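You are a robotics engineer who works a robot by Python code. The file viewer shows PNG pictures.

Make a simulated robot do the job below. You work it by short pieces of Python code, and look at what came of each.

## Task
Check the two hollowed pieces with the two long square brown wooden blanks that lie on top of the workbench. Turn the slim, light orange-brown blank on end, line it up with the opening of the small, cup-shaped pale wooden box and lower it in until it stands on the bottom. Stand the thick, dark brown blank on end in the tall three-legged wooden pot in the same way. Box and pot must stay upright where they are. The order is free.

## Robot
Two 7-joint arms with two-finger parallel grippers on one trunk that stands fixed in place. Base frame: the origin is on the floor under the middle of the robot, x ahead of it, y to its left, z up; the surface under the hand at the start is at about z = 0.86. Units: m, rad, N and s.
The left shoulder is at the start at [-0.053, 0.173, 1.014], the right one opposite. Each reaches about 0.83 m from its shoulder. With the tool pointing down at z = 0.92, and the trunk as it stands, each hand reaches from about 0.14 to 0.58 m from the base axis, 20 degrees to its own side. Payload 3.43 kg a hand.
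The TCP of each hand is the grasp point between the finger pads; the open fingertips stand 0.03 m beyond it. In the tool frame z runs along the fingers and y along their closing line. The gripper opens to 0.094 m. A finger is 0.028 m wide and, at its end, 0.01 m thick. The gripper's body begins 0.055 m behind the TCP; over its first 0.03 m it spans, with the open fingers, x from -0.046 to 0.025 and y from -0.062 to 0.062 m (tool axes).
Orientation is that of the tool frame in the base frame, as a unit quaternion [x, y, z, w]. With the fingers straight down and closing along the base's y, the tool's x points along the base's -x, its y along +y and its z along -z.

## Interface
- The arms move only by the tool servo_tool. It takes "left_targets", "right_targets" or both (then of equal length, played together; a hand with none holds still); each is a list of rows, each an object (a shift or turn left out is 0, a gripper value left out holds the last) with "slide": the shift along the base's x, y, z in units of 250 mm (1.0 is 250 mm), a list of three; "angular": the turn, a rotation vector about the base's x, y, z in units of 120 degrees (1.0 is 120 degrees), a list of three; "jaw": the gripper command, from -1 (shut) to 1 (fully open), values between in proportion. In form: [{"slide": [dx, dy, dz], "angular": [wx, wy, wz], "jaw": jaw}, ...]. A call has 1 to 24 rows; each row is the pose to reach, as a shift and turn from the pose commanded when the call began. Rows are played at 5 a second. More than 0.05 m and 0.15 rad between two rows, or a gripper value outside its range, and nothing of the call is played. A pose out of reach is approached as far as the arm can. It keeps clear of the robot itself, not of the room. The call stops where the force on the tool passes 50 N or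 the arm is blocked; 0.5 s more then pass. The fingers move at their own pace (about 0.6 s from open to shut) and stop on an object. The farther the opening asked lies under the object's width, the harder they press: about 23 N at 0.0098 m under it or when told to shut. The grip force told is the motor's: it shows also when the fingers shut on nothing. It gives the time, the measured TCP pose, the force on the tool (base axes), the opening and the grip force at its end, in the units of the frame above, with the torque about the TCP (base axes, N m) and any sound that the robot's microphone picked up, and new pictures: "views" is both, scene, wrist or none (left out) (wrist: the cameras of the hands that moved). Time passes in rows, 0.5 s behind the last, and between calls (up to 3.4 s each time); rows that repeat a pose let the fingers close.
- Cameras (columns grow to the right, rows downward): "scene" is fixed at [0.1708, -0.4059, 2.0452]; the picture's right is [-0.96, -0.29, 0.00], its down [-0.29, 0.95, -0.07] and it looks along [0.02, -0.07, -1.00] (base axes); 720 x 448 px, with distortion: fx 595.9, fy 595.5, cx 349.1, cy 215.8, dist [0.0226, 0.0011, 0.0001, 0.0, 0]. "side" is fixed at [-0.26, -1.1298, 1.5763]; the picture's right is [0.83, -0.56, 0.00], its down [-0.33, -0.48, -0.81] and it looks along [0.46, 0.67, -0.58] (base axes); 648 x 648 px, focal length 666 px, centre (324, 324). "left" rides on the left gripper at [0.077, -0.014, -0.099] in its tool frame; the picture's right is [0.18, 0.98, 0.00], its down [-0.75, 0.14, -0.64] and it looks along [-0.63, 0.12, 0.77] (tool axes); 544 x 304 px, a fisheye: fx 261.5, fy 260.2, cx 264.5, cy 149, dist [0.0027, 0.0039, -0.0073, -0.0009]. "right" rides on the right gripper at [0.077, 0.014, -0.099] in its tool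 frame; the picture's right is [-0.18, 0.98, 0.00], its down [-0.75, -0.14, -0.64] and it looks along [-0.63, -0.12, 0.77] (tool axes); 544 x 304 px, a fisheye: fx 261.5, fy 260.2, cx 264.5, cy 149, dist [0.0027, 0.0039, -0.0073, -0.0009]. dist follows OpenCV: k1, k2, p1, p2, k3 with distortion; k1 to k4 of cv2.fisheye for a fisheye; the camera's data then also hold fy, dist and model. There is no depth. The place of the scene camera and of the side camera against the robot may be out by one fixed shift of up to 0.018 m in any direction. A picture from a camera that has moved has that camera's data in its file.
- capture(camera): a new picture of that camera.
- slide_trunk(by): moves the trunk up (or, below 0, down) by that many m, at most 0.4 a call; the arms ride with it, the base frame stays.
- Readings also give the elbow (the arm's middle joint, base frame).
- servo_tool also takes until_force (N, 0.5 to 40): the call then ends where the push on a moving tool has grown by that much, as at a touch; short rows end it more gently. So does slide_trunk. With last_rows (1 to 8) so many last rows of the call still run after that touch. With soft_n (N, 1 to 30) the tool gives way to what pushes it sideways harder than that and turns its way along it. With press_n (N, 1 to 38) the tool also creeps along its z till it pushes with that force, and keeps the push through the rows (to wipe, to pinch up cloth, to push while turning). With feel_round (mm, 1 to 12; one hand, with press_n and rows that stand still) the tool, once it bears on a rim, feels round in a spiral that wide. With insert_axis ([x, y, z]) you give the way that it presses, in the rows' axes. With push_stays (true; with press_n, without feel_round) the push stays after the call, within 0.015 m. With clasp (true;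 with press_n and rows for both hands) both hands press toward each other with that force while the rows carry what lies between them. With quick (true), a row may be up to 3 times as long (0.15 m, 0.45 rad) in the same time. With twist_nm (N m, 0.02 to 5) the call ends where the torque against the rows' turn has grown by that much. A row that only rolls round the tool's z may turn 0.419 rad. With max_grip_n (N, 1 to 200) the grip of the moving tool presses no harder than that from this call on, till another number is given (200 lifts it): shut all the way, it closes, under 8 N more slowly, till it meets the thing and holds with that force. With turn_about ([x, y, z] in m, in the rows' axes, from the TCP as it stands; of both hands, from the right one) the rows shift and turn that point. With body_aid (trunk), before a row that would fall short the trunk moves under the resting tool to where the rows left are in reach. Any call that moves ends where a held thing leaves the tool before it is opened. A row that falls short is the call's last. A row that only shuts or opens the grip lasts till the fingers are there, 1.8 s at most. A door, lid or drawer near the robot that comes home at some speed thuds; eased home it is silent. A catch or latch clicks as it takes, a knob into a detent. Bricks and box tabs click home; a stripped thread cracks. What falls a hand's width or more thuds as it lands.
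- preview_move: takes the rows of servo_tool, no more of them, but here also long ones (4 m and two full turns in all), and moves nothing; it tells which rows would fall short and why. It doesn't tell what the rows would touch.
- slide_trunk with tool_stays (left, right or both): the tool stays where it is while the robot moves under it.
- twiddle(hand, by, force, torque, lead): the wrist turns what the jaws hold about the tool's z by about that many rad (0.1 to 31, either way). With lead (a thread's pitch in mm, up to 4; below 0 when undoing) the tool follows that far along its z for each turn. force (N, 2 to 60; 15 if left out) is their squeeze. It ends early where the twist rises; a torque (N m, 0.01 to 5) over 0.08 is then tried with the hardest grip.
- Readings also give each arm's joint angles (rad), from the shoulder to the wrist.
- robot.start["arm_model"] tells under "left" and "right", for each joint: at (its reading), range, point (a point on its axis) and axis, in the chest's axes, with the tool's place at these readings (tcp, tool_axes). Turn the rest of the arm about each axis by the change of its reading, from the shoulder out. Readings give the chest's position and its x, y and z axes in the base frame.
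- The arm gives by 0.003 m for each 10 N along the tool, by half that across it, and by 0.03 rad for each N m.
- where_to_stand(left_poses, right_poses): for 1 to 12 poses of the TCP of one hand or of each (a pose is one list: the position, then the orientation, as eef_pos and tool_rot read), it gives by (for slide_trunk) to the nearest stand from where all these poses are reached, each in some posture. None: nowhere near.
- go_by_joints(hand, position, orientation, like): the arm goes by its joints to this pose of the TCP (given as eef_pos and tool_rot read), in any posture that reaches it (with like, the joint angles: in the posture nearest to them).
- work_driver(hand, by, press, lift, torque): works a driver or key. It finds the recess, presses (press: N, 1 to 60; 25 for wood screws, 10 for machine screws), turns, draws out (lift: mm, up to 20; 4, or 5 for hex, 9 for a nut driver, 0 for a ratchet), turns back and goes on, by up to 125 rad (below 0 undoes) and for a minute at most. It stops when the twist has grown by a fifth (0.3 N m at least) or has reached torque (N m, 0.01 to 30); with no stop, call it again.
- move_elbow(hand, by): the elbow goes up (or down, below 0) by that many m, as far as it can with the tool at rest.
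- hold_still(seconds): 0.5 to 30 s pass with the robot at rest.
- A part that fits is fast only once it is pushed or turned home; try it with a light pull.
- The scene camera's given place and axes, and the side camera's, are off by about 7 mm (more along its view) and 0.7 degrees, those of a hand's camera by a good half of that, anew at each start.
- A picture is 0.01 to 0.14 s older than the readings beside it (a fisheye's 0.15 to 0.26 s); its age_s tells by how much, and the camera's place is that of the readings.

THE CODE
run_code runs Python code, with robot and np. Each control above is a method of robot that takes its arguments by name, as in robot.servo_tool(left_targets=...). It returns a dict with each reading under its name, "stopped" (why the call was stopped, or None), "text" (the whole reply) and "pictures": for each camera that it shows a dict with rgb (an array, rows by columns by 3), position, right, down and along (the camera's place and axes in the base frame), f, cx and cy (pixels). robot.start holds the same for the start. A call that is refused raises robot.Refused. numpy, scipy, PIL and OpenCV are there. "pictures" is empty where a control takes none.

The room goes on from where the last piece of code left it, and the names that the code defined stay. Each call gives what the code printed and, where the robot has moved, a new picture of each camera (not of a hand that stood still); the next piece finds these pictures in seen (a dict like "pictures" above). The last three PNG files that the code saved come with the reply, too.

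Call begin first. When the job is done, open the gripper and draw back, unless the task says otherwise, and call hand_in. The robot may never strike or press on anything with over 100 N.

Request:
begin()

```text
The code runs in /workdir/runs/start0.
time: 0.0
left_eef_pos: [0.2962, -0.0189, 1.2511]
left_tool_rot: [0.0, 1.0, 0.0, 0.0]
left_ft_force: [-0.4, -0.1, -0.1]
left_torque: [0.0, 0.0, -0.01]
left_grip_width: 0.0941
left_gripper_force: 0.0
left_joint angles: [-1.044, 0.469, -0.326, 0.834, -0.222, 1.988, 0.641]
left_elbow: [0.0859, 0.1285, 1.3021]
right_eef_pos: [0.2354, -0.2778, 1.2504]
right_tool_rot: [0.0, 1.0, 0.001, 0.0]
right_ft_force: [-1.0, 0.4, 1.0]
right_torque: [-0.03, -0.01, -0.01]
right_grip_width: 0.0938
right_gripper_force: 0.0
right_joint angles: [0.431, -0.202, 0.515, 1.293, -0.272, 1.901, -0.047]
right_elbow: [-0.0334, -0.2564, 1.3257]
trunk travel left (down, up): [-0.29, 0.046]
chest position: [-0.083, 0.0006, 1.0171]
chest axes: [[0.9909, 0.0002, -0.1342], [-0.0002, 1.0, 0.0], [0.1342, 0.0, 0.9909]]
at 0 s; pictures: scene, right, left, side
```

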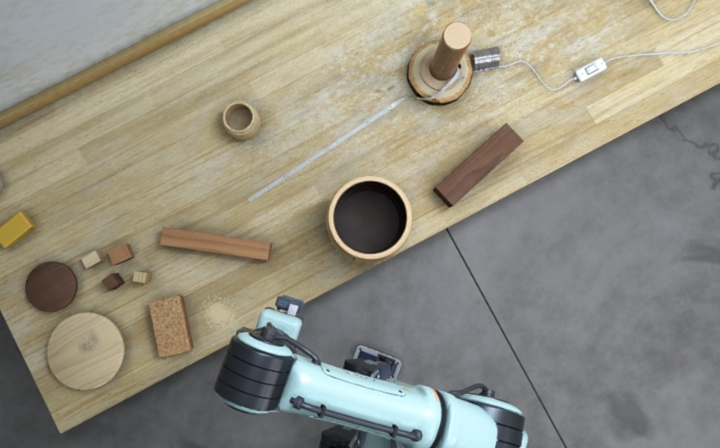

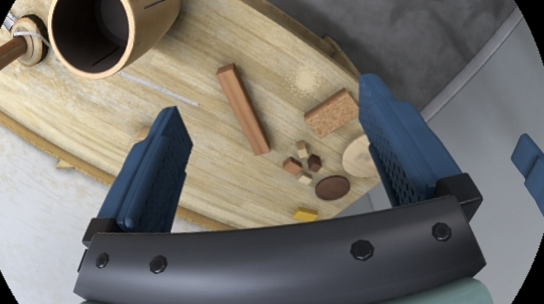

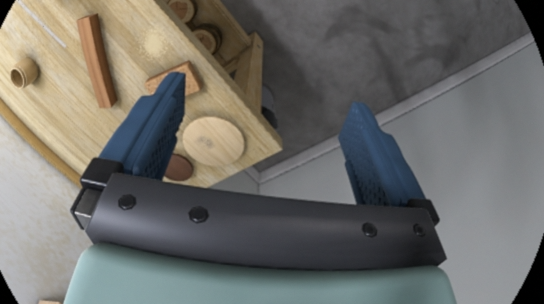

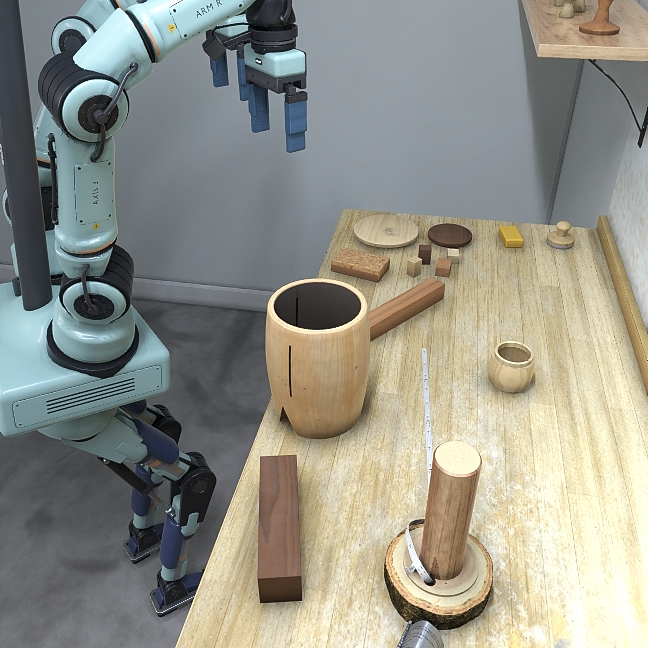

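```python
import cv2, json
from PIL import Image
st=robot.start
print(st.keys())
for k,p in st['pictures'].items():
    print(k,{a:(b if a!='rgb' else b.shape) for a,b in p.items()})
print(st['arm_model'])
print(st['text'])
def up(p,name,box=None,s=3):
    im=Image.fromarray(p['rgb'])
    if box: im=im.crop(box)
    im=im.resize((im.width*s,im.height*s),Image.BICUBIC); im.save(name)
up(st['pictures']['scene'],'a.png',(130,60,560,320),3)
up(st['pictures']['side'],'b.png',(230,220,590,630),3)
```

```text
dict_keys(['stopped', 'text', 'time', 'left_eef_pos', 'left_tool_rot', 'left_ft_force', 'left_torque', 'left_grip_width', 'left_gripper_force', 'left_joint angles', 'left_elbow', 'right_eef_pos', 'right_tool_rot', 'right_ft_force', 'right_torque', 'right_grip_width', 'right_gripper_force', 'right_joint angles', 'right_elbow', 'trunk travel left (down, up)', 'chest position', 'chest axes', 'pictures', 'arm_model'])
scene {'position': array([ 0.1708, -0.4059,  2.0452]), 'right': array([-0.9571, -0.2896,  0.    ]), 'down': array([-0.2889,  0.9549, -0.0691]), 'along': array([ 0.02  , -0.0662, -0.9976]), 'f': 595.9, 'cx': 349.1, 'cy': 215.8, 'fy': 595.5, 'dist': array([0.0226, 0.0011, 0.0001, 0.    , 0.    ]), 'model': 'radial', 'age_s': 0.031, 'rgb': (448, 720, 3)}
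right {'position': array([ 0.1581, -0.264 ,  1.3509]), 'right': array([0.185 , 0.9827, 0.0014]), 'down': array([ 0.7527, -0.1426,  0.6427]), 'along': array([ 0.6318, -0.1179, -0.7661]), 'f': 261.5, 'cx': 264.5, 'cy': 149.0, 'fy': 260.2, 'dist': array([ 0.0027,  0.0039, -0.0073, -0.0009]), 'model': 'fisheye', 'age_s': 0.191, 'rgb': (304, 544, 3)}
left {'position': array([ 0.2193, -0.0316,  1.3499]), 'right': array([-0.1837,  0.9829, -0.0016]), 'down': array([0.7527, 0.1417, 0.643 ]), 'along': array([ 0.6322,  0.117 , -0.7659]), 'f': 261.5, 'cx': 264.5, 'cy': 149.0, 'fy': 260.2, 'dist': array([ 0.0027,  0.0039, -0.0073, -0.0009]), 'model': 'fisheye', 'age_s': 0.243, 'rgb': (304, 544, 3)}
side {'position': array([-0.26  , -1.1298,  1.5763]), 'right': array([ 0.8279, -0.5609,  0.    ]), 'down': array([-0.3255, -0.4805, -0.8143]), 'along': array([ 0.4567,  0.6742, -0.5804]), 'f': 665.6, 'cx': 324.0, 'cy': 324.0, 'age_s': 0.022, 'rgb': (648, 648, 3)}
{'left': {'at': [-1.04423, 0.46897, -0.32603, 0.83392, -0.22235, 1.98793, 0.64036], 'range': [[-2.25147, 2.25147], [-1.46608, 2.05949], [-2.56563, 2.56563], [0.03491, 2.56563], [-2.86234, 2.86234], [-2.00713, 2.00713], [-3.00197, 3.00197]], 'point': [[0.03, 0.1192, -0.1485], [0.03, 0.1734, 0.0], [0.052, 0.1675, 0.094], [0.1281, 0.1295, 0.306], [0.1814, 0.0922, 0.3841], [0.3174, -0.0184, 0.4853], [0.3268, -0.0184, 0.4159]], 'axis': [[0.0, 0.3429, 0.9394], [0.8646, 0.4721, -0.1723], [-0.2272, 0.0612, -0.9719], [0.6754, 0.7289, -0.1119], [-0.6722, 0.5461, -0.4999], [0.5919, 0.802, 0.0802], [-0.1342, 0.0, 0.991]], 'slides': [False, False, False, False, False, False, False], 'tcp': [0.3449, -0.0184, 0.2821], 'tool_axes': [[-0.991, -0.0002, -0.1342], [-0.0002, 1.0, 0.0], [0.1342, 0.0, -0.991]]}, 'right': {'at': [0.43057, -0.20298, 0.51522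, 1.29346, -0.27279, 1.90119, -0.048], 'range': [[-2.25147, 2.25147], [-1.46608, 2.05949], [-2.56563, 2.56563], [0.03491, 2.56563], [-2.86234, 2.86234], [-2.00713, 2.00713], [-3.00197, 3.00197]], 'point': [[0.03, -0.1192, -0.1485], [0.03, -0.1734, 0.0], [0.0123, -0.1983, 0.0918], [0.0057, -0.2553, 0.3129], [0.0749, -0.2686, 0.3861], [0.2556, -0.2777, 0.4769], [0.265, -0.2777, 0.4075]], 'axis': [[0.0, 0.3429, -0.9394], [0.4174, 0.8536, 0.3116], [-0.1832, -0.2568, 0.9489], [-0.0753, 0.9661, 0.2469], [0.8926, -0.0451, 0.4486], [0.0472, 0.9989, 0.0064], [0.1345, 0.0, -0.9909]], 'slides': [False, False, False, False, False, False, False], 'tcp': [0.2832, -0.2777, 0.2738], 'tool_axes': [[-0.9909, -0.0003, -0.1345], [-0.0003, 1.0, 0.0], [0.1345, 0.0, -0.9909]]}}
time: 0.0
left_eef_pos: [0.2962, -0.0189, 1.2511]
left_tool_rot: [0.0, 1.0, 0.0, 0.0]
left_ft_force: [-0.4, -0.1, -0.1]
left_torque: [0.0, 0.0, -0.01]
left_grip_width: 0.0941
left_gripper_force: 0.0
left_joint angles: [-1.044, 0.469, -0.326, 0.834, -0.222, 1.988, 0.641]
left_elbow: [0.0859, 0.1285, 1.3021]
right_eef_pos: [0.2354, -0.2778, 1.2504]
right_tool_rot: [0.0, 1.0, 0.001, 0.0]
right_ft_force: [-1.0, 0.4, 1.0]
right_torque: [-0.03, -0.01, -0.01]
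right_grip_width: 0.0938
right_gripper_force: 0.0
right_joint angles: [0.431, -0.202, 0.515, 1.293, -0.272, 1.901, -0.047]
right_elbow: [-0.0334, -0.2564, 1.3257]
trunk travel left (down, up): [-0.29, 0.046]
chest position: [-0.083, 0.0006, 1.0171]
chest axes: [[0.9909, 0.0002, -0.1342], [-0.0002, 1.0, 0.0], [0.1342, 0.0, 0.9909]]
at 0 s; pictures: a.png, b.png
```

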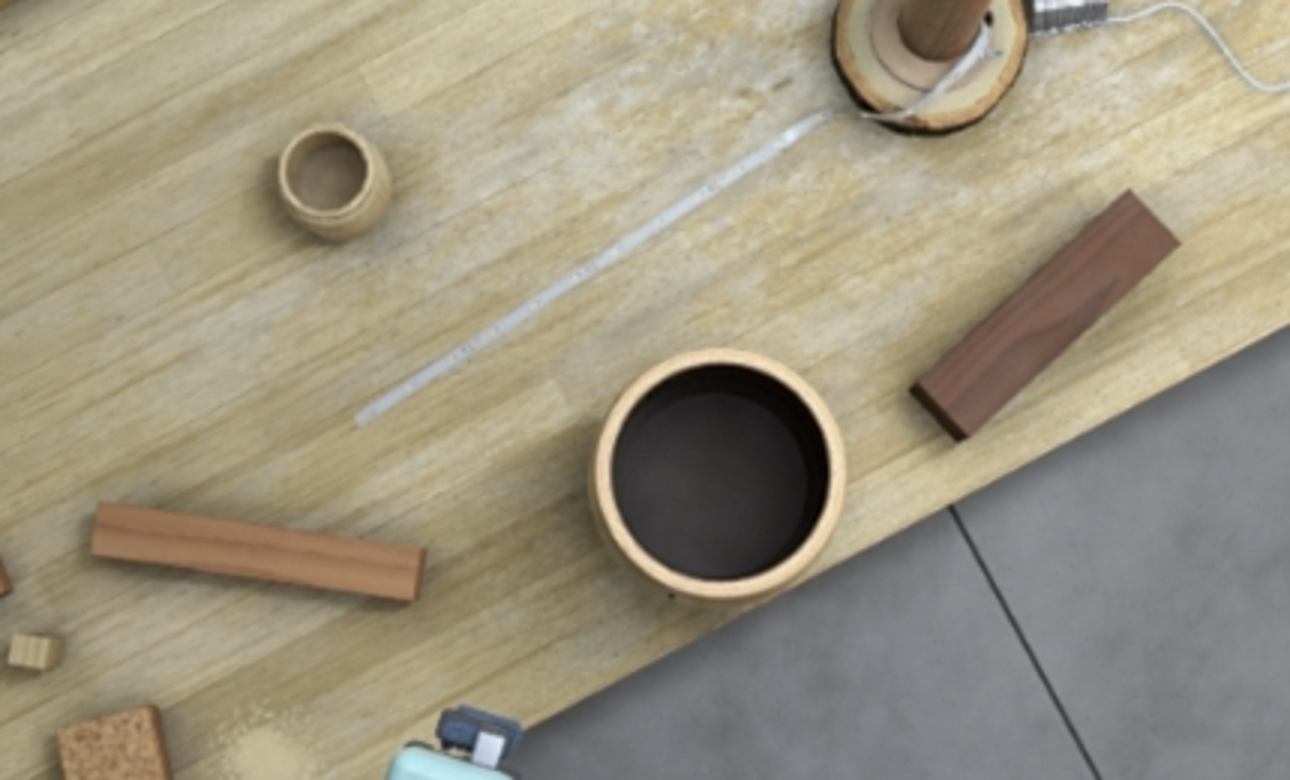

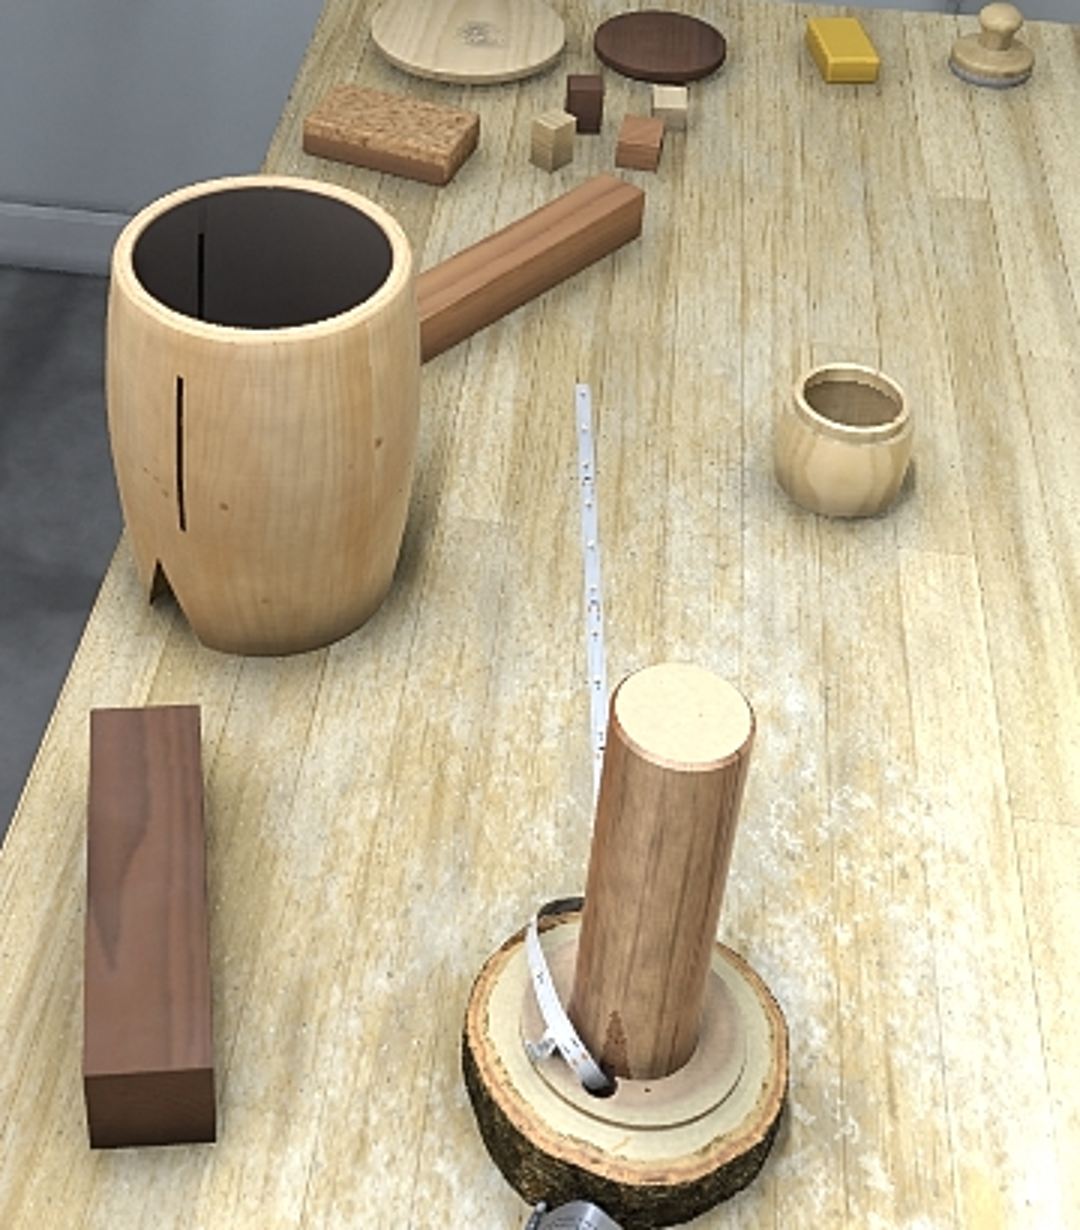

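```python
from scipy.spatial.transform import Rotation as Rot
from scipy.optimize import least_squares
def camR(p): return np.array([p['right'],p['down'],p['along']],float)
def Kd(p):
    K=np.array([[p['f'],0,p['cx']],[0,p.get('fy',p['f']),p['cy']],[0,0,1.]])
    return K,np.array(p.get('dist',np.zeros(5)),float),p.get('model','pin')
def ray(p,uv):
    K,d,m=Kd(p); a=np.array([[uv]],float)
    n=cv2.fisheye.undistortPoints(a,K,d.reshape(4,1)) if m=='fisheye' else cv2.undistortPoints(a,K,d)
    v=camR(p).T@np.array([n[0,0,0],n[0,0,1],1.]); return np.array(p['position'],float),v/np.linalg.norm(v)
def proj(p,X):
    X=np.atleast_2d(np.array(X,float)); K,d,m=Kd(p)
    c=(X-p['position'])@camR(p).T
    if m=='fisheye':
        r=np.hypot(c[:,0],c[:,1]); th=np.arctan2(r,c[:,2]); td=th*(1+d[0]*th**2+d[1]*th**4+d[2]*th**6+d[3]*th**8)
        s=td/np.maximum(r,1e-9); return np.c_[K[0,0]*c[:,0]*s+K[0,2],K[1,1]*c[:,1]*s+K[1,2]]
    uv,_=cv2.projectPoints(c.reshape(-1,1,3),np.zeros(3),np.zeros(3),K,d); return uv.reshape(-1,2)
def onz(p,uv,z):
    o,v=ray(p,uv); return o+v*(z-o[2])/v[2]
def tri(*obs):
    A=np.zeros((3,3));b=np.zeros(3);rs=[]
    for p,uv in obs:
        o,v=ray(p,uv);M=np.eye(3)-np.outer(v,v);A+=M;b+=M@o;rs.append((o,M))
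    X=np.linalg.solve(A,b); return X,[float(np.linalg.norm(M@(X-o))) for o,M in rs]
np.set_printoptions(precision=4,suppress=True)
S0=st['pictures']['scene'];D0=st['pictures']['side'];R0=st['pictures']['right'];L0=st['pictures']['left']
sa=lambda u,v:(130+(u+.5)/3-.5,60+(v+.5)/3-.5)
sb=lambda u,v:(230+(u+.5)/3-.5,220+(v+.5)/3-.5)
print('cup rim',tri((S0,sa(325,172)),(D0,sb(852,397))))
print('pot rim',tri((S0,sa(721,472)),(D0,sb(263,257))))
print('dark corners')
for a,b in [((1130,190),(213,1069)),((1180,242),(84,1075)),((965,438),(91,709)),((915,386),(200,705))]:
    print(tri((S0,sa(*a)),(D0,sb(*b))))
print('slim')
for a,b in [((99,503),(644,193)),((92,553),(606,173))]:
    print(tri((S0,sa(*a)),(D0,sb(*b))))
print('tape end',tri((S0,sa(357,420)),(D0,sb(582,384))))
print('lamp top',tri((S0,(457,35)),(D0,sb(685,713))))
for uv in [(62,432),(720,84),(0,128),(250,0)]: print(onz(S0,uv,.86))
```

```text
cup rim (array([ 0.4548, -0.6034,  0.9241]), [0.005356773731524366, 0.005356773731524464])
pot rim (array([ 0.1611, -0.4823,  1.0577]), [0.005142274498957581, 0.005142274498957688])
dark corners
(array([-0.0382, -0.7435,  0.912 ]), [0.006801952810116682, 0.006801952810116775])
(array([-0.0786, -0.7194,  0.9123]), [0.005738616022986783, 0.005738616022986721])
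(array([ 0.0165, -0.5588,  0.91  ]), [0.004917031875480221, 0.00491703187548029])
(array([ 0.0575, -0.5827,  0.9091]), [0.006509768973510662, 0.006509768973510669])
slim
(array([ 0.5345, -0.3597,  0.8976]), [0.004721531885902498, 0.004721531885902546])
(array([ 0.5292, -0.3284,  0.8985]), [0.005409165769781863, 0.005409165769781823])
tape end (array([ 0.3985, -0.46  ,  0.8664]), [0.004780999770277685, 0.004780999770277876])
lamp top (array([ 0.1103, -0.8143,  1.0761]), [0.005674562985919327, 0.005674562985919316])
[0.6035 0.0763 0.86  ]
[-0.4403 -0.9536  0.86  ]
[ 0.913 -0.451  0.86 ]
[ 0.5156 -0.8483  0.86  ]
at 0 s; pictures: none, as the robot has not moved
```

```python
AM=st['arm_model']
state={'r':st}
def upd(r):
    state['r']=r; return r
def pose(h='right'):
    r=state['r']; return np.array(r[h+'_eef_pos'],float),Rot.from_quat(r[h+'_tool_rot'])
def chest():
    r=state['r']; return np.array(r['chest position'],float),np.array(r['chest axes'],float).T
def fk(q,h='right',ch=None,pts=False):
    m=AM[h]; R=np.eye(3); t=np.zeros(3); P=[]
    for i in range(7):
        a=np.array(m['axis'][i]);a=a/np.linalg.norm(a);p=np.array(m['point'][i])
        P.append(R@p+t)
        Ri=Rot.from_rotvec(a*(q[i]-m['at'][i])).as_matrix()
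        t=R@(p-Ri@p)+t; R=R@Ri
    c,C=ch if ch is not None else chest()
    pos=c+C@(R@np.array(m['tcp'])+t); Rt=C@R@np.array(m['tool_axes']).T
    if pts: return pos,Rt,np.array([c+C@x for x in P])
    return pos,Rt
print(fk(st['right_joint angles'],pts=True))
def ik(pos,R,q0,h='right',w=0.01,ch=None):
    lo,hi=np.array(AM[h]['range']).T
    Rm=R.as_matrix()
    def f(q):
        p,Rt=fk(q,h,ch); return np.r_[(p-pos)*5,Rot.from_matrix(Rt@Rm.T).as_rotvec(),w*(q-q0)]
    s=least_squares(f,np.clip(q0,lo+.031,hi-.031),bounds=(lo+.03,hi-.03))
    e=f(s.x); return s.x,np.linalg.norm(e[:3])/5,np.linalg.norm(e[3:6])
def toolR(z,x):
    z=np.array(z,float);z/=np.linalg.norm(z);x=np.array(x,float);x-=z*(x@z);x/=np.linalg.norm(x)
    return Rot.from_matrix(np.c_[x,np.cross(z,x),z])
def rows_to(p1,R1,h='right',step=0.03,astep=0.1,jaw=None,n=None):
    p0,R0_=pose(h); d=np.array(p1)-p0; w=(R1*R0_.inv()).as_rotvec()
    if n is None: n=max(1,int(np.ceil(max(np.linalg.norm(d)/step,np.linalg.norm(w)/astep))))
    rows=[]
    for i in range(1,n+1):
        r={'slide':(d*i/n/0.25).tolist(),'angular':(w*i/n/np.radians(120)).tolist()}
        if jaw is not None: r['jaw']=jaw
        rows.append(r)
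    return rows
def show(r,h='right'):
    print('stop',r['stopped'],'| p',np.array(r[h+'_eef_pos']),'q',np.array(r[h+'_tool_rot']),'F',r[h+'_ft_force'],'T',r[h+'_torque'],'w',r[h+'_grip_width'],r[h+'_gripper_force'])
    print('   j',r[h+'_joint angles'],'elb',r[h+'_elbow'],'chest',r['chest position'])
def move(p1,R1=None,h='right',step=0.03,astep=0.1,jaw=None,quiet=False,**kw):
    if R1 is None: R1=pose(h)[1]
    for k in range(4):
        rows=rows_to(p1,R1,h,step,astep,jaw)
        r=upd(robot.servo_tool(**{h+'_targets':rows[:24]},**kw))
        if r['stopped'] or len(rows)<=24: break
    if not quiet or r['stopped']: show(r,h)
    return r
def prev(p1,R1,h='right'):
    rows=rows_to(p1,R1,h,n=12)
    r=robot.preview_move(**{h+'_targets':rows}); print(r['text']); return r
for uv in [sa(99,503),sa(92,553),sa(420,548),sa(413,600)]: print(onz(S0,uv,.895))
Rdown=toolR([0,0,-1],[-1,0,0])
prev([0.22,-0.48,1.25],Rdown)
```

```text
(array([ 0.2347, -0.2771,  1.2502]), array([[-0.9999,  0.0007, -0.0001],
       [ 0.0007,  1.    ,  0.0012],
       [ 0.0001,  0.0012, -0.9999]]), array([[-0.0732, -0.1186,  0.8659],
       [-0.0532, -0.1728,  1.0131],
       [-0.0584, -0.1977,  1.1064],
       [-0.035 , -0.2548,  1.3263],
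       [ 0.0434, -0.2682,  1.3895],
       [ 0.2347, -0.2774,  1.4551],
       [ 0.2347, -0.2773,  1.3851]]))
[ 0.5314 -0.3568  0.895 ]
[ 0.5257 -0.325   0.895 ]
[ 0.3256 -0.3888  0.895 ]
[ 0.3199 -0.3556  0.895 ]
every row is in reach
at 0 s; pictures: scene, side
```

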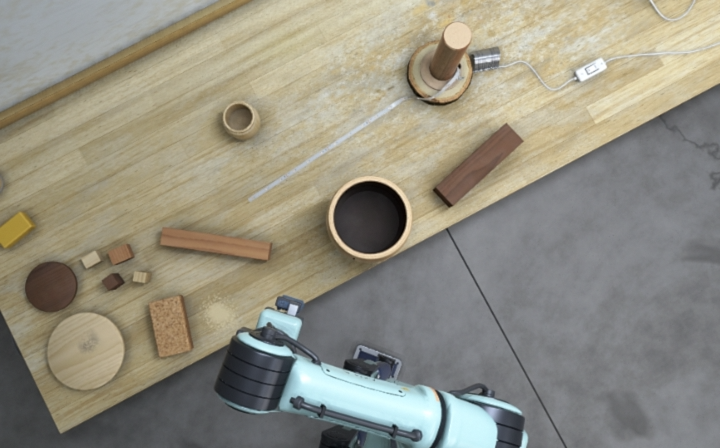

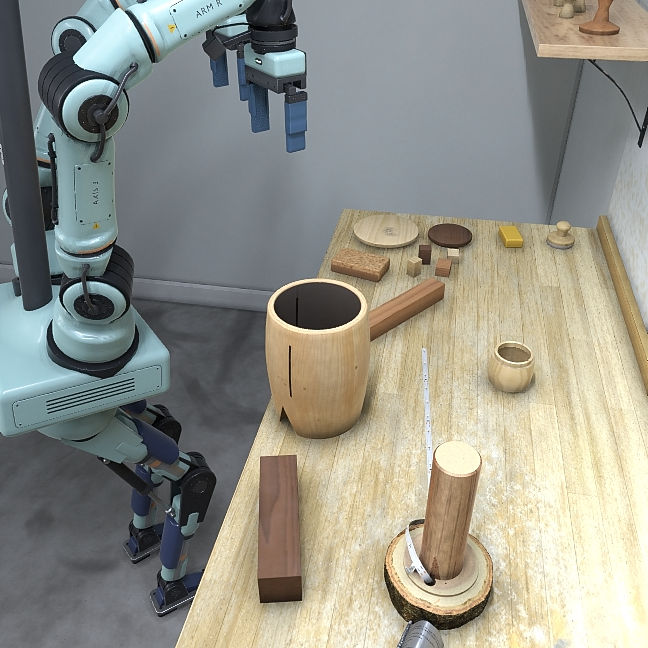

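```python
def Raz(phi,tilt=0,flip=False):
    # tool pointing down, tilted outward by tilt (deg) toward azimuth phi; camera on inner side (or outer when flip)
    o=np.array([np.cos(np.radians(phi)),np.sin(np.radians(phi)),0]);t=np.radians(tilt)
    z=o*np.sin(t)+np.array([0,0,-1])*np.cos(t); x=-o*np.cos(t)+np.array([0,0,-1])*np.sin(t)
    return toolR(z,-x if flip else x)
views=[]
def snap(cam='right'):
    r=robot.capture(camera=cam); return r['pictures'][cam]
r=move([0.15,-0.46,1.2],Raz(-50,-8))
robot.hold_still(seconds=0.5)
V1=snap(); views.append(V1); up(V1,'a.png',None,3)
```

```text
stop None | p [ 0.1499 -0.46    1.2013] q [ 0.42   0.905  0.029 -0.062] F [0.4, 0.8, -0.4] T [-0.03, 0.02, 0.01] w 0.0938 0.0
   j [0.721, -0.176, -0.002, 1.25, -0.161, 1.868, 0.068] elb [-0.0286, -0.2706, 1.3211] chest [-0.0831, 0.0008, 1.0171]
at 3 s; pictures: scene, right, side, a.png
```

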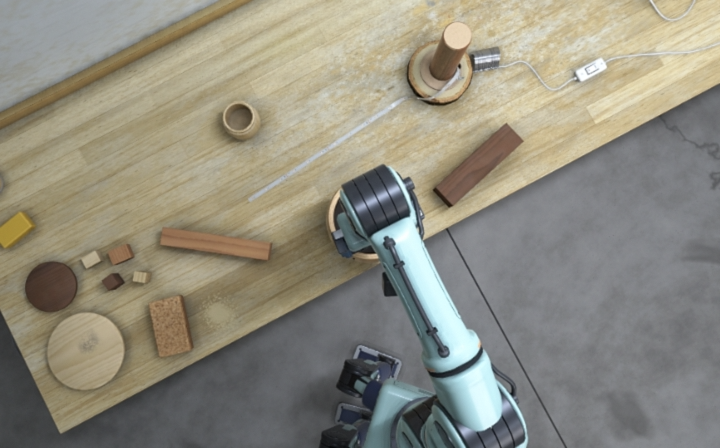

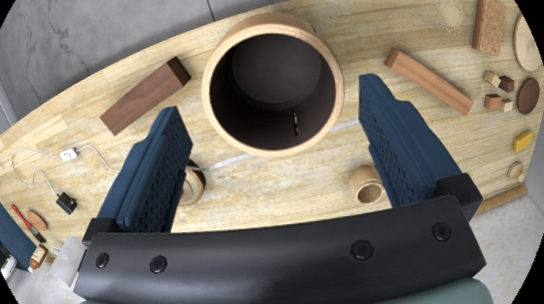

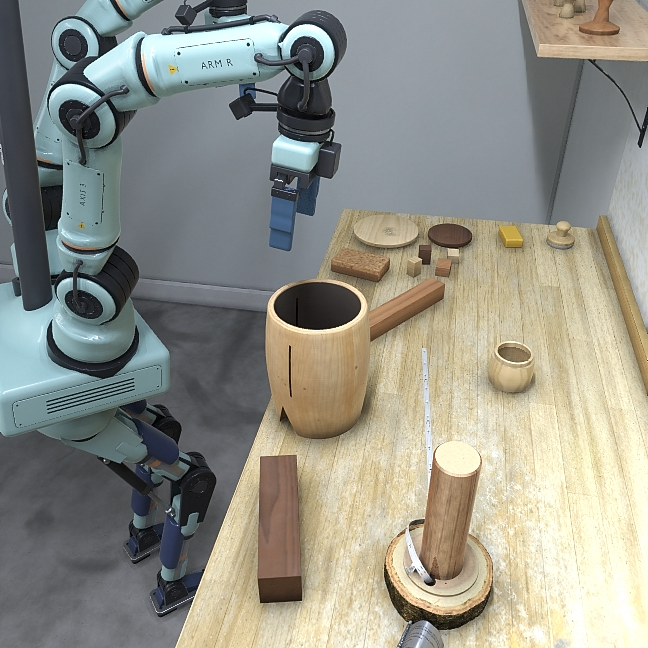

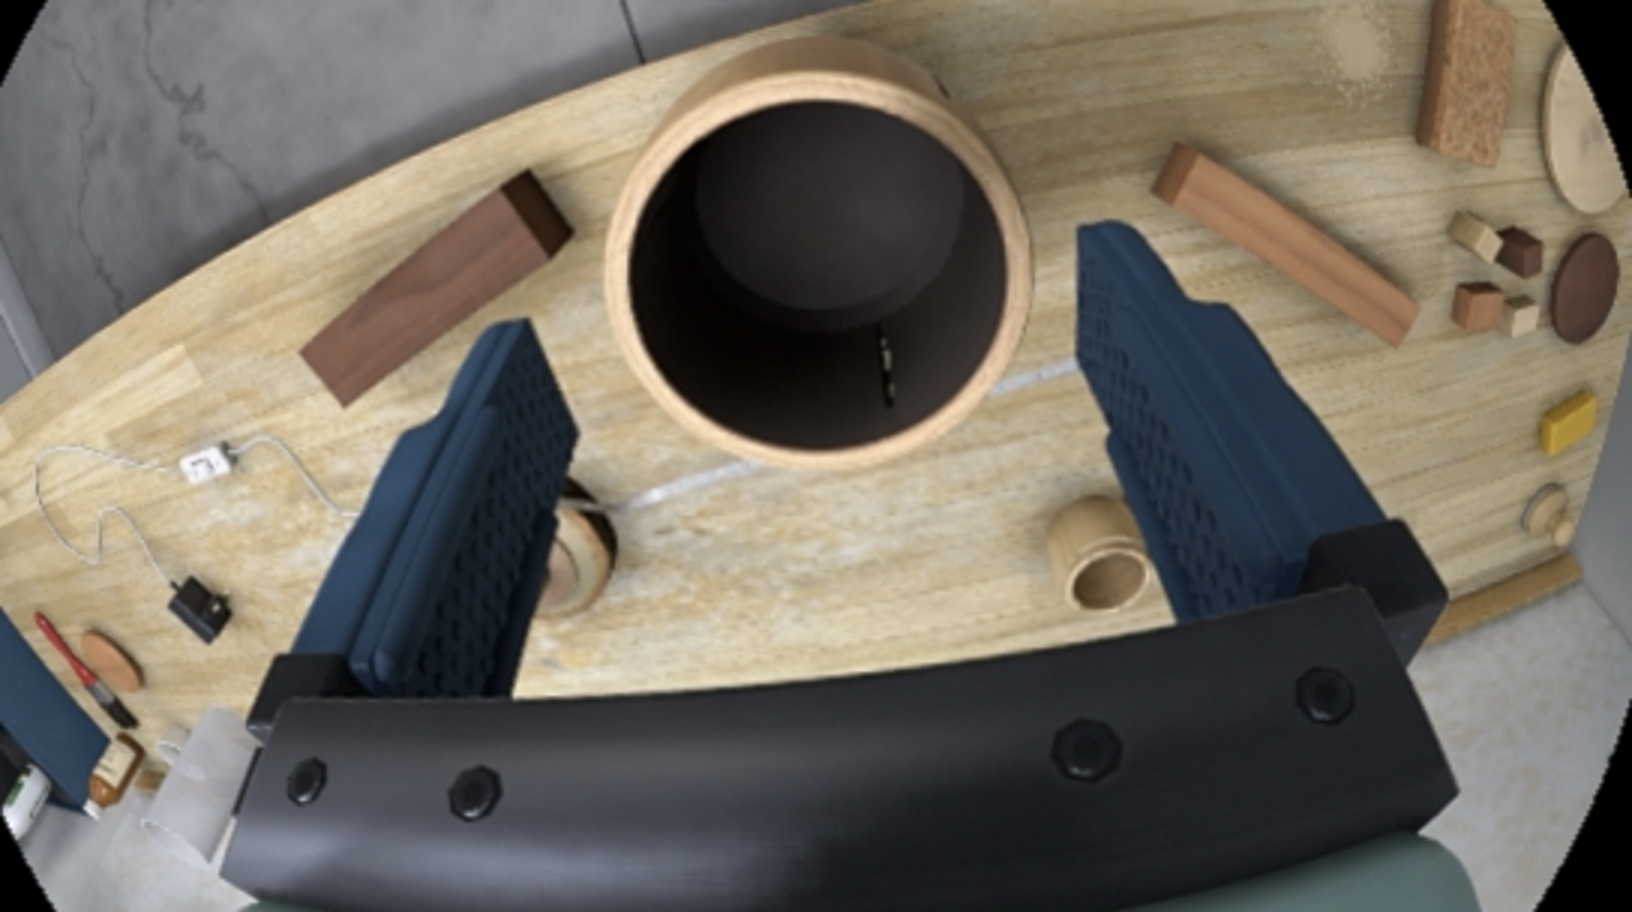

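```python
def crop(p,box,s,name=None,gamma=1.,pts=None,lines=None):
    a=p['rgb'][box[1]:box[3],box[0]:box[2]].astype(float)/255
    a=(a**gamma*255).astype(np.uint8)
    a=cv2.resize(a,None,fx=s,fy=s,interpolation=cv2.INTER_CUBIC)
    T=lambda uv:(np.array(uv)-box[:2]+.5)*s-.5
    if pts is not None:
        for uv in pts:
            q=T(uv); cv2.circle(a,(int(round(q[0])),int(round(q[1]))),1,(255,0,0),-1)
    if lines is not None:
        for L in lines:
            q=np.round(T(L)*16).astype(np.int32); cv2.polylines(a,[q],False,(0,255,0),1,cv2.LINE_AA,4)
    if name: Image.fromarray(a).save(name)
    return a
def un(box,s): return lambda u,v:(box[0]+(u+.5)/s-.5,box[1]+(v+.5)/s-.5)
crop(V1,(190,0,360,165),6,'a.png',0.5)
crop(S0,(315,165,425,275),8,'b.png',0.5)
crop(D0,(480,330,545,400),12,'c.png',1)
```

```text
at 3 s; pictures: a.png, b.png, c.png
```

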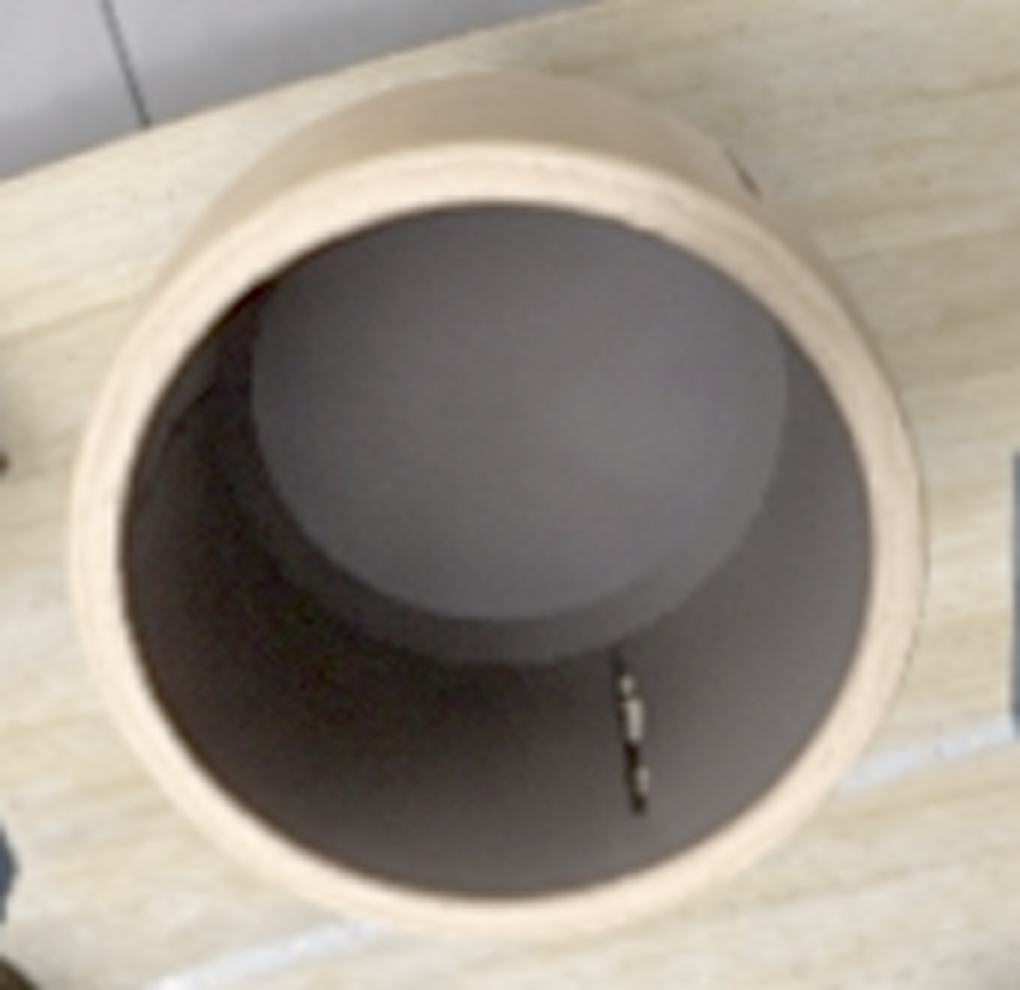

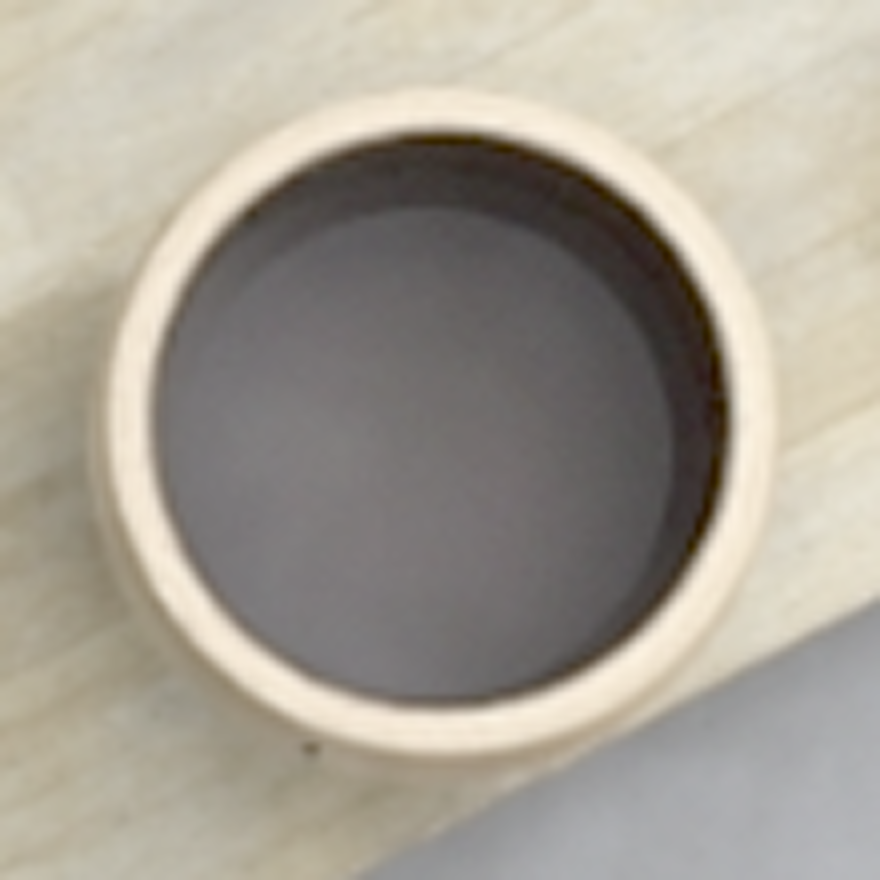

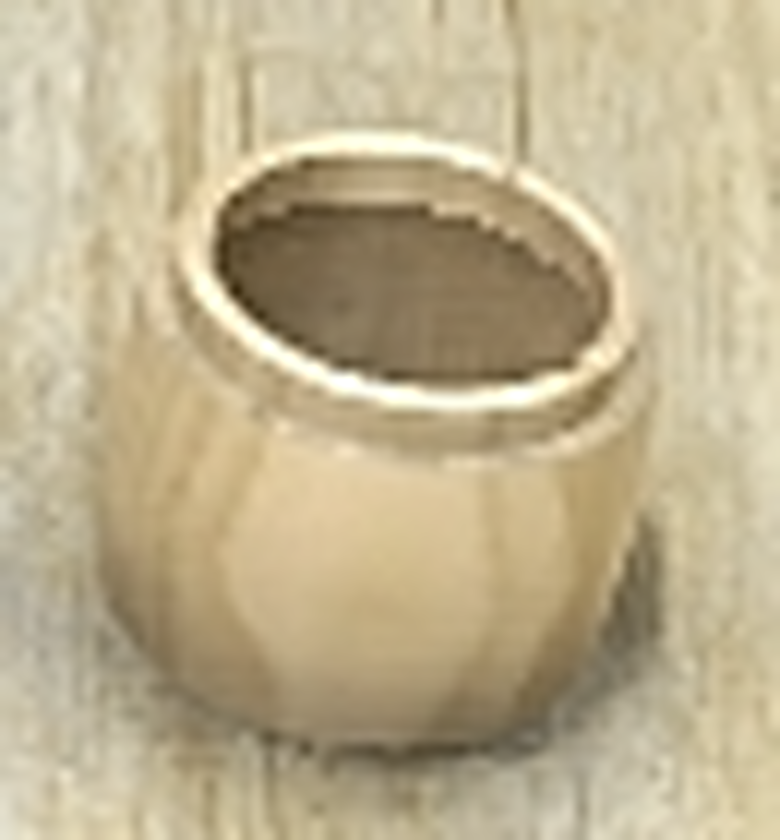

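```python
def circ_on(p,uvs,z):
    P=np.array([onz(p,uv,z) for uv in uvs])[:,:2]
    s=least_squares(lambda x:np.hypot(*(P-x[:2]).T)-x[2],np.r_[P.mean(0),.05]); return s.x,np.std(s.fun)
ua=un((190,0),6);ub=un((315,165),8)
rimV=[ua(*x) for x in [(500,202),(120,550),(500,900),(873,550),(270,278),(780,330),(230,800),(770,795)]]
rimS=[ub(*x) for x in [(440,131),(153,420),(440,708),(732,420),(240,213),(645,213),(236,623),(645,625)]]
botV=[ua(*x) for x in [(252,370),(500,618),(787,380),(320,550),(700,550),(262,310)]]
botS=[ub(*x) for x in [(420,205),(674,455),(240,280),(600,280),(620,612)]]
for z in (1.04,1.05,1.06): print('rim',z,circ_on(V1,rimV,z),circ_on(S0,rimS,z))
for z in (.87,.89,.9,.91,.92,.94): print('bot',z,circ_on(V1,botV,z),circ_on(S0,botS,z))
r=move([0.33,-0.5,1.18],Raz(-40,5))
r=move([0.39,-0.545,1.03],Raz(-40,12))
robot.hold_still(seconds=0.5)
V2=snap(); views.append(V2); up(V2,'a.png',None,3)
```

```text
rim 1.04 (array([ 0.1721, -0.4917,  0.0693]), np.float64(0.00037376264515219033)) (array([ 0.1569, -0.4811,  0.0612]), np.float64(0.0001141558082540409))
rim 1.05 (array([ 0.1702, -0.4885,  0.0667]), np.float64(0.00035987328635797946)) (array([ 0.157 , -0.4803,  0.0606]), np.float64(0.00011302015556547683))
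rim 1.06 (array([ 0.1683, -0.4852,  0.0641]), np.float64(0.00034598392756377623)) (array([ 0.1572, -0.4796,  0.06  ]), np.float64(0.00011188450287692196))
bot 0.87 (array([ 0.178 , -0.4899,  0.0757]), np.float64(0.0013258643552696366)) (array([ 0.1569, -0.4833,  0.0624]), np.float64(7.910813355956659e-05))
bot 0.89 (array([ 0.1754, -0.486 ,  0.0723]), np.float64(0.001265474268488946)) (array([ 0.1572, -0.4819,  0.0614]), np.float64(7.776184129341521e-05))
bot 0.9 (array([ 0.1741, -0.4841,  0.0705]), np.float64(0.0012352792250986298)) (array([ 0.1573, -0.4813,  0.0608]), np.float64(7.708869516034182e-05))
bot 0.91 (array([ 0.1728, -0.4821,  0.0688]), np.float64(0.0012050841817082983)) (array([ 0.1574, -0.4806,  0.0603]), np.float64(7.641554902724782e-05))
bot 0.92 (array([ 0.1715, -0.4802,  0.0671]), np.float64(0.001174889138317969)) (array([ 0.1575, -0.48  ,  0.0598]), np.float64(7.574240289416361e-05))
bot 0.94 (array([ 0.1689, -0.4763,  0.0636]), np.float64(0.001114499051537283)) (array([ 0.1578, -0.4787,  0.0587]), np.float64(7.439611062800506e-05))
stop None | p [ 0.3297 -0.498   1.1795] q [ 0.343  0.938 -0.015  0.039] F [0.1, -0.2, -0.5] T [0.03, -0.04, 0.0] w 0.0938 0.0
   j [0.52, 0.295, 0.134, 0.667, -0.335, 1.812, 0.131] elb [0.0929, -0.3314, 1.2551] chest [-0.0832, 0.0007, 1.0171]
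stop None | p [ 0.3904 -0.5465  1.0279] q [ 0.341  0.934 -0.037  0.097] F [-1.2, 0.0, 1.2] T [0.06, 0.02, 0.0] w 0.0938 0.0
   j [0.607, 0.401, 0.094, 0.993, -0.304, 1.246, 0.152] elb [0.1102, -0.3519, 1.2279] chest [-0.083, 0.0007, 1.0171]
at 7 s; pictures: scene, right, side, a.png
```

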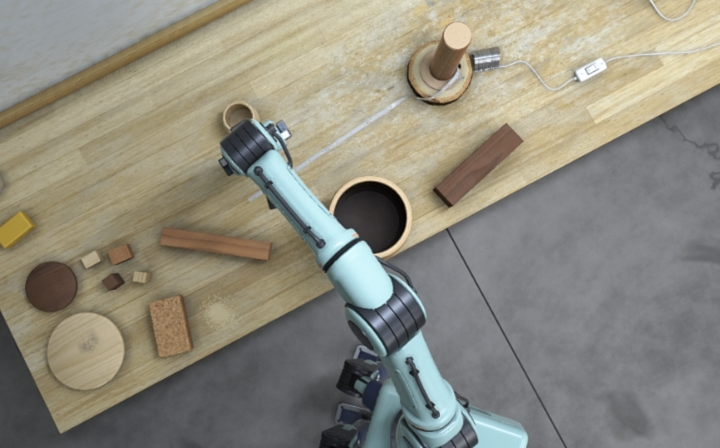

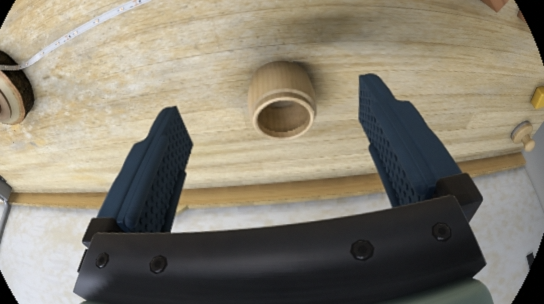

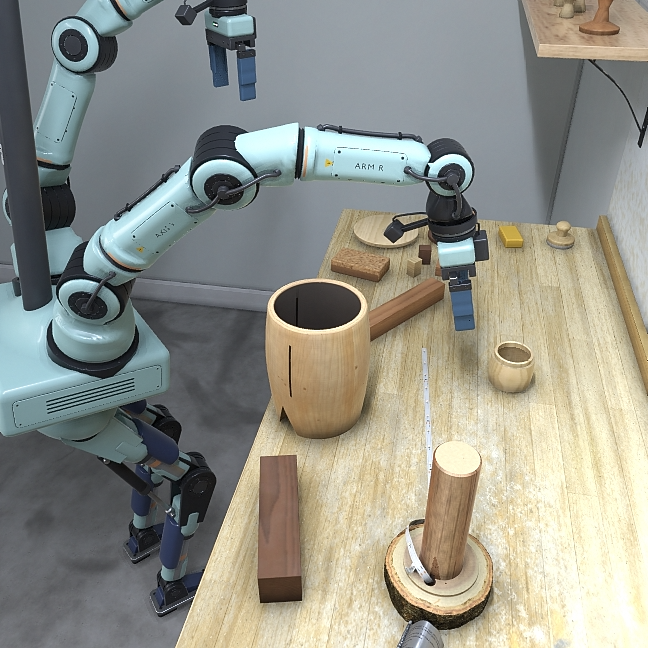

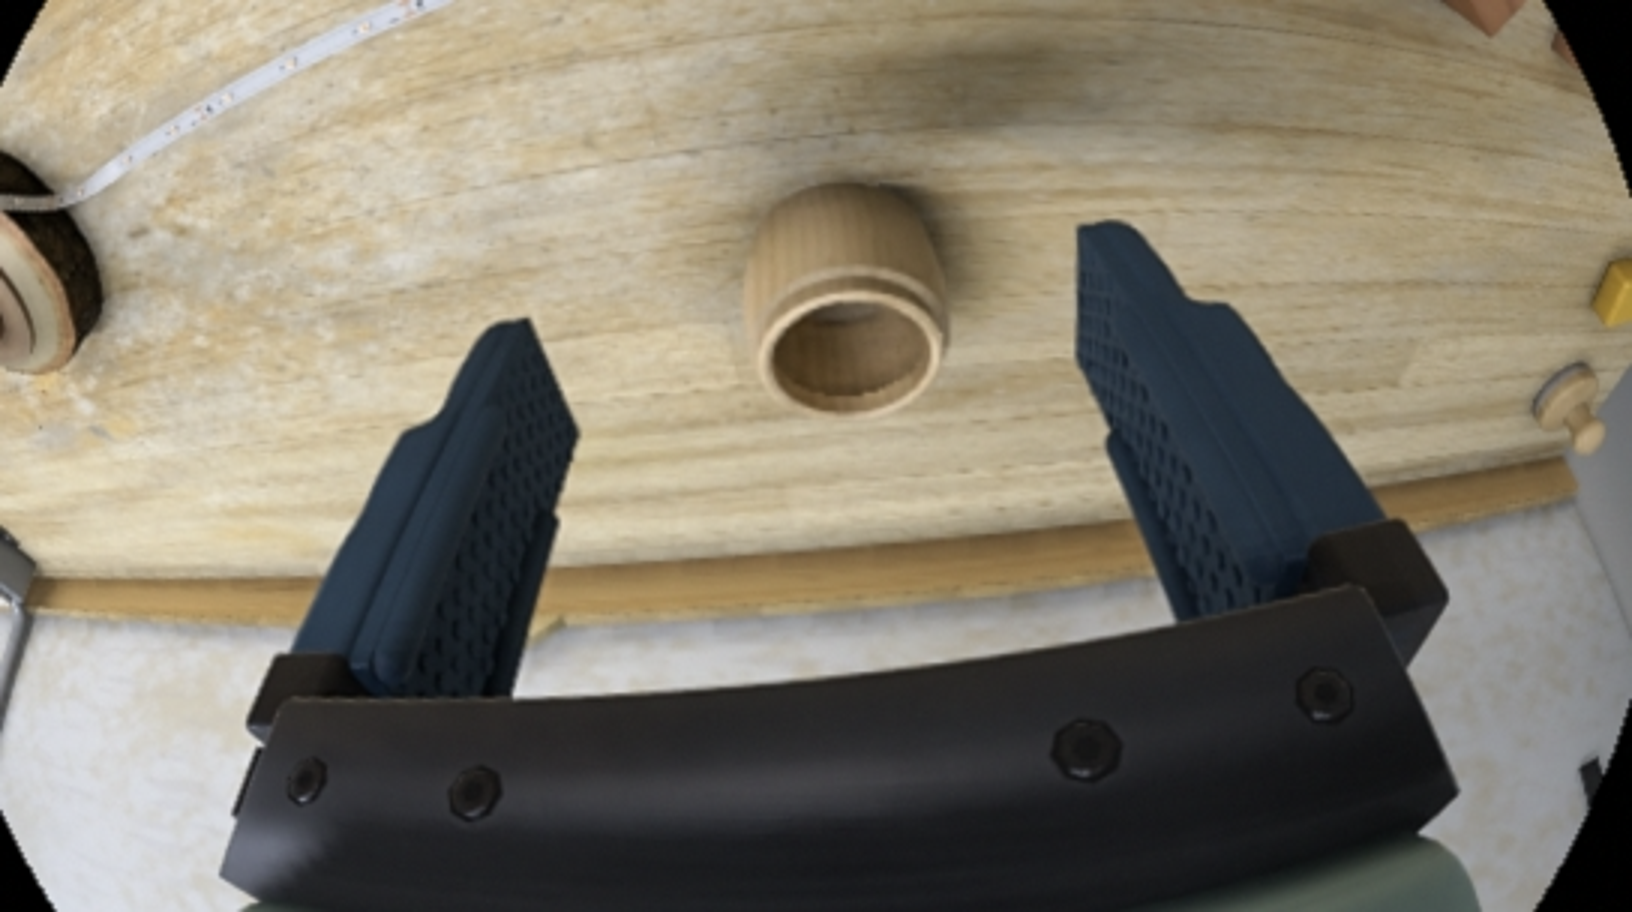

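```python
def look(p,R,name=None):
    r=move(p,R,quiet=True); r=upd(robot.hold_still(seconds=0.6)); show(r)
    V=snap(); V=dict(V); V['tp'],V['tR']=pose(); views.append(V)
    if name: up(V,name,None,3)
    return V
V1=dict(V1);V1['tp']=np.array([0.1499,-0.46,1.2013]);V1['tR']=Rot.from_quat([0.42,0.905,0.029,-0.062])
V2=dict(V2);V2['tp'],V2['tR']=pose()
V3=look([0.425,-0.575,0.99],Raz(-40,8),'a.png')
V4=look([0.41,-0.53,1.02],Raz(-85,0),'b.png')
r=move([0.41,-0.45,1.06],Raz(-40,0),quiet=True)
V5=look([0.40,-0.36,1.03],Raz(5,-5),'c.png')
```

```text
stop None | p [ 0.4252 -0.5758  0.9918] q [ 0.339  0.938 -0.023  0.069] F [-0.2, 0.9, 1.0] T [0.04, -0.01, -0.01] w 0.0938 0.1
   j [0.6, 0.759, 0.093, 0.417, -0.29, 1.511, 0.056] elb [0.1699, -0.3736, 1.1355] chest [-0.083, 0.0006, 1.0171]
stop None | p [ 0.4101 -0.5288  1.0206] q [ 0.676  0.737  0.    -0.002] F [-0.7, -0.5, -0.6] T [0.01, 0.0, 0.0] w 0.0938 0.0
   j [0.511, 0.726, -0.003, 0.403, -0.232, 1.716, 0.88] elb [0.1751, -0.3578, 1.1492] chest [-0.083, 0.0006, 1.0171]
stop None | p [ 0.3988 -0.3594  1.0313] q [-0.041  0.998 -0.001 -0.042] F [0.2, 0.8, 0.7] T [0.0, 0.02, 0.0] w 0.0938 0.0
   j [0.374, 0.365, 0.293, 1.21, -0.454, 1.497, -0.182] elb [0.1226, -0.3151, 1.2492] chest [-0.0827, 0.001, 1.0191]
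at 17 s; pictures: scene, right, side, a.png, b.png, c.png
```

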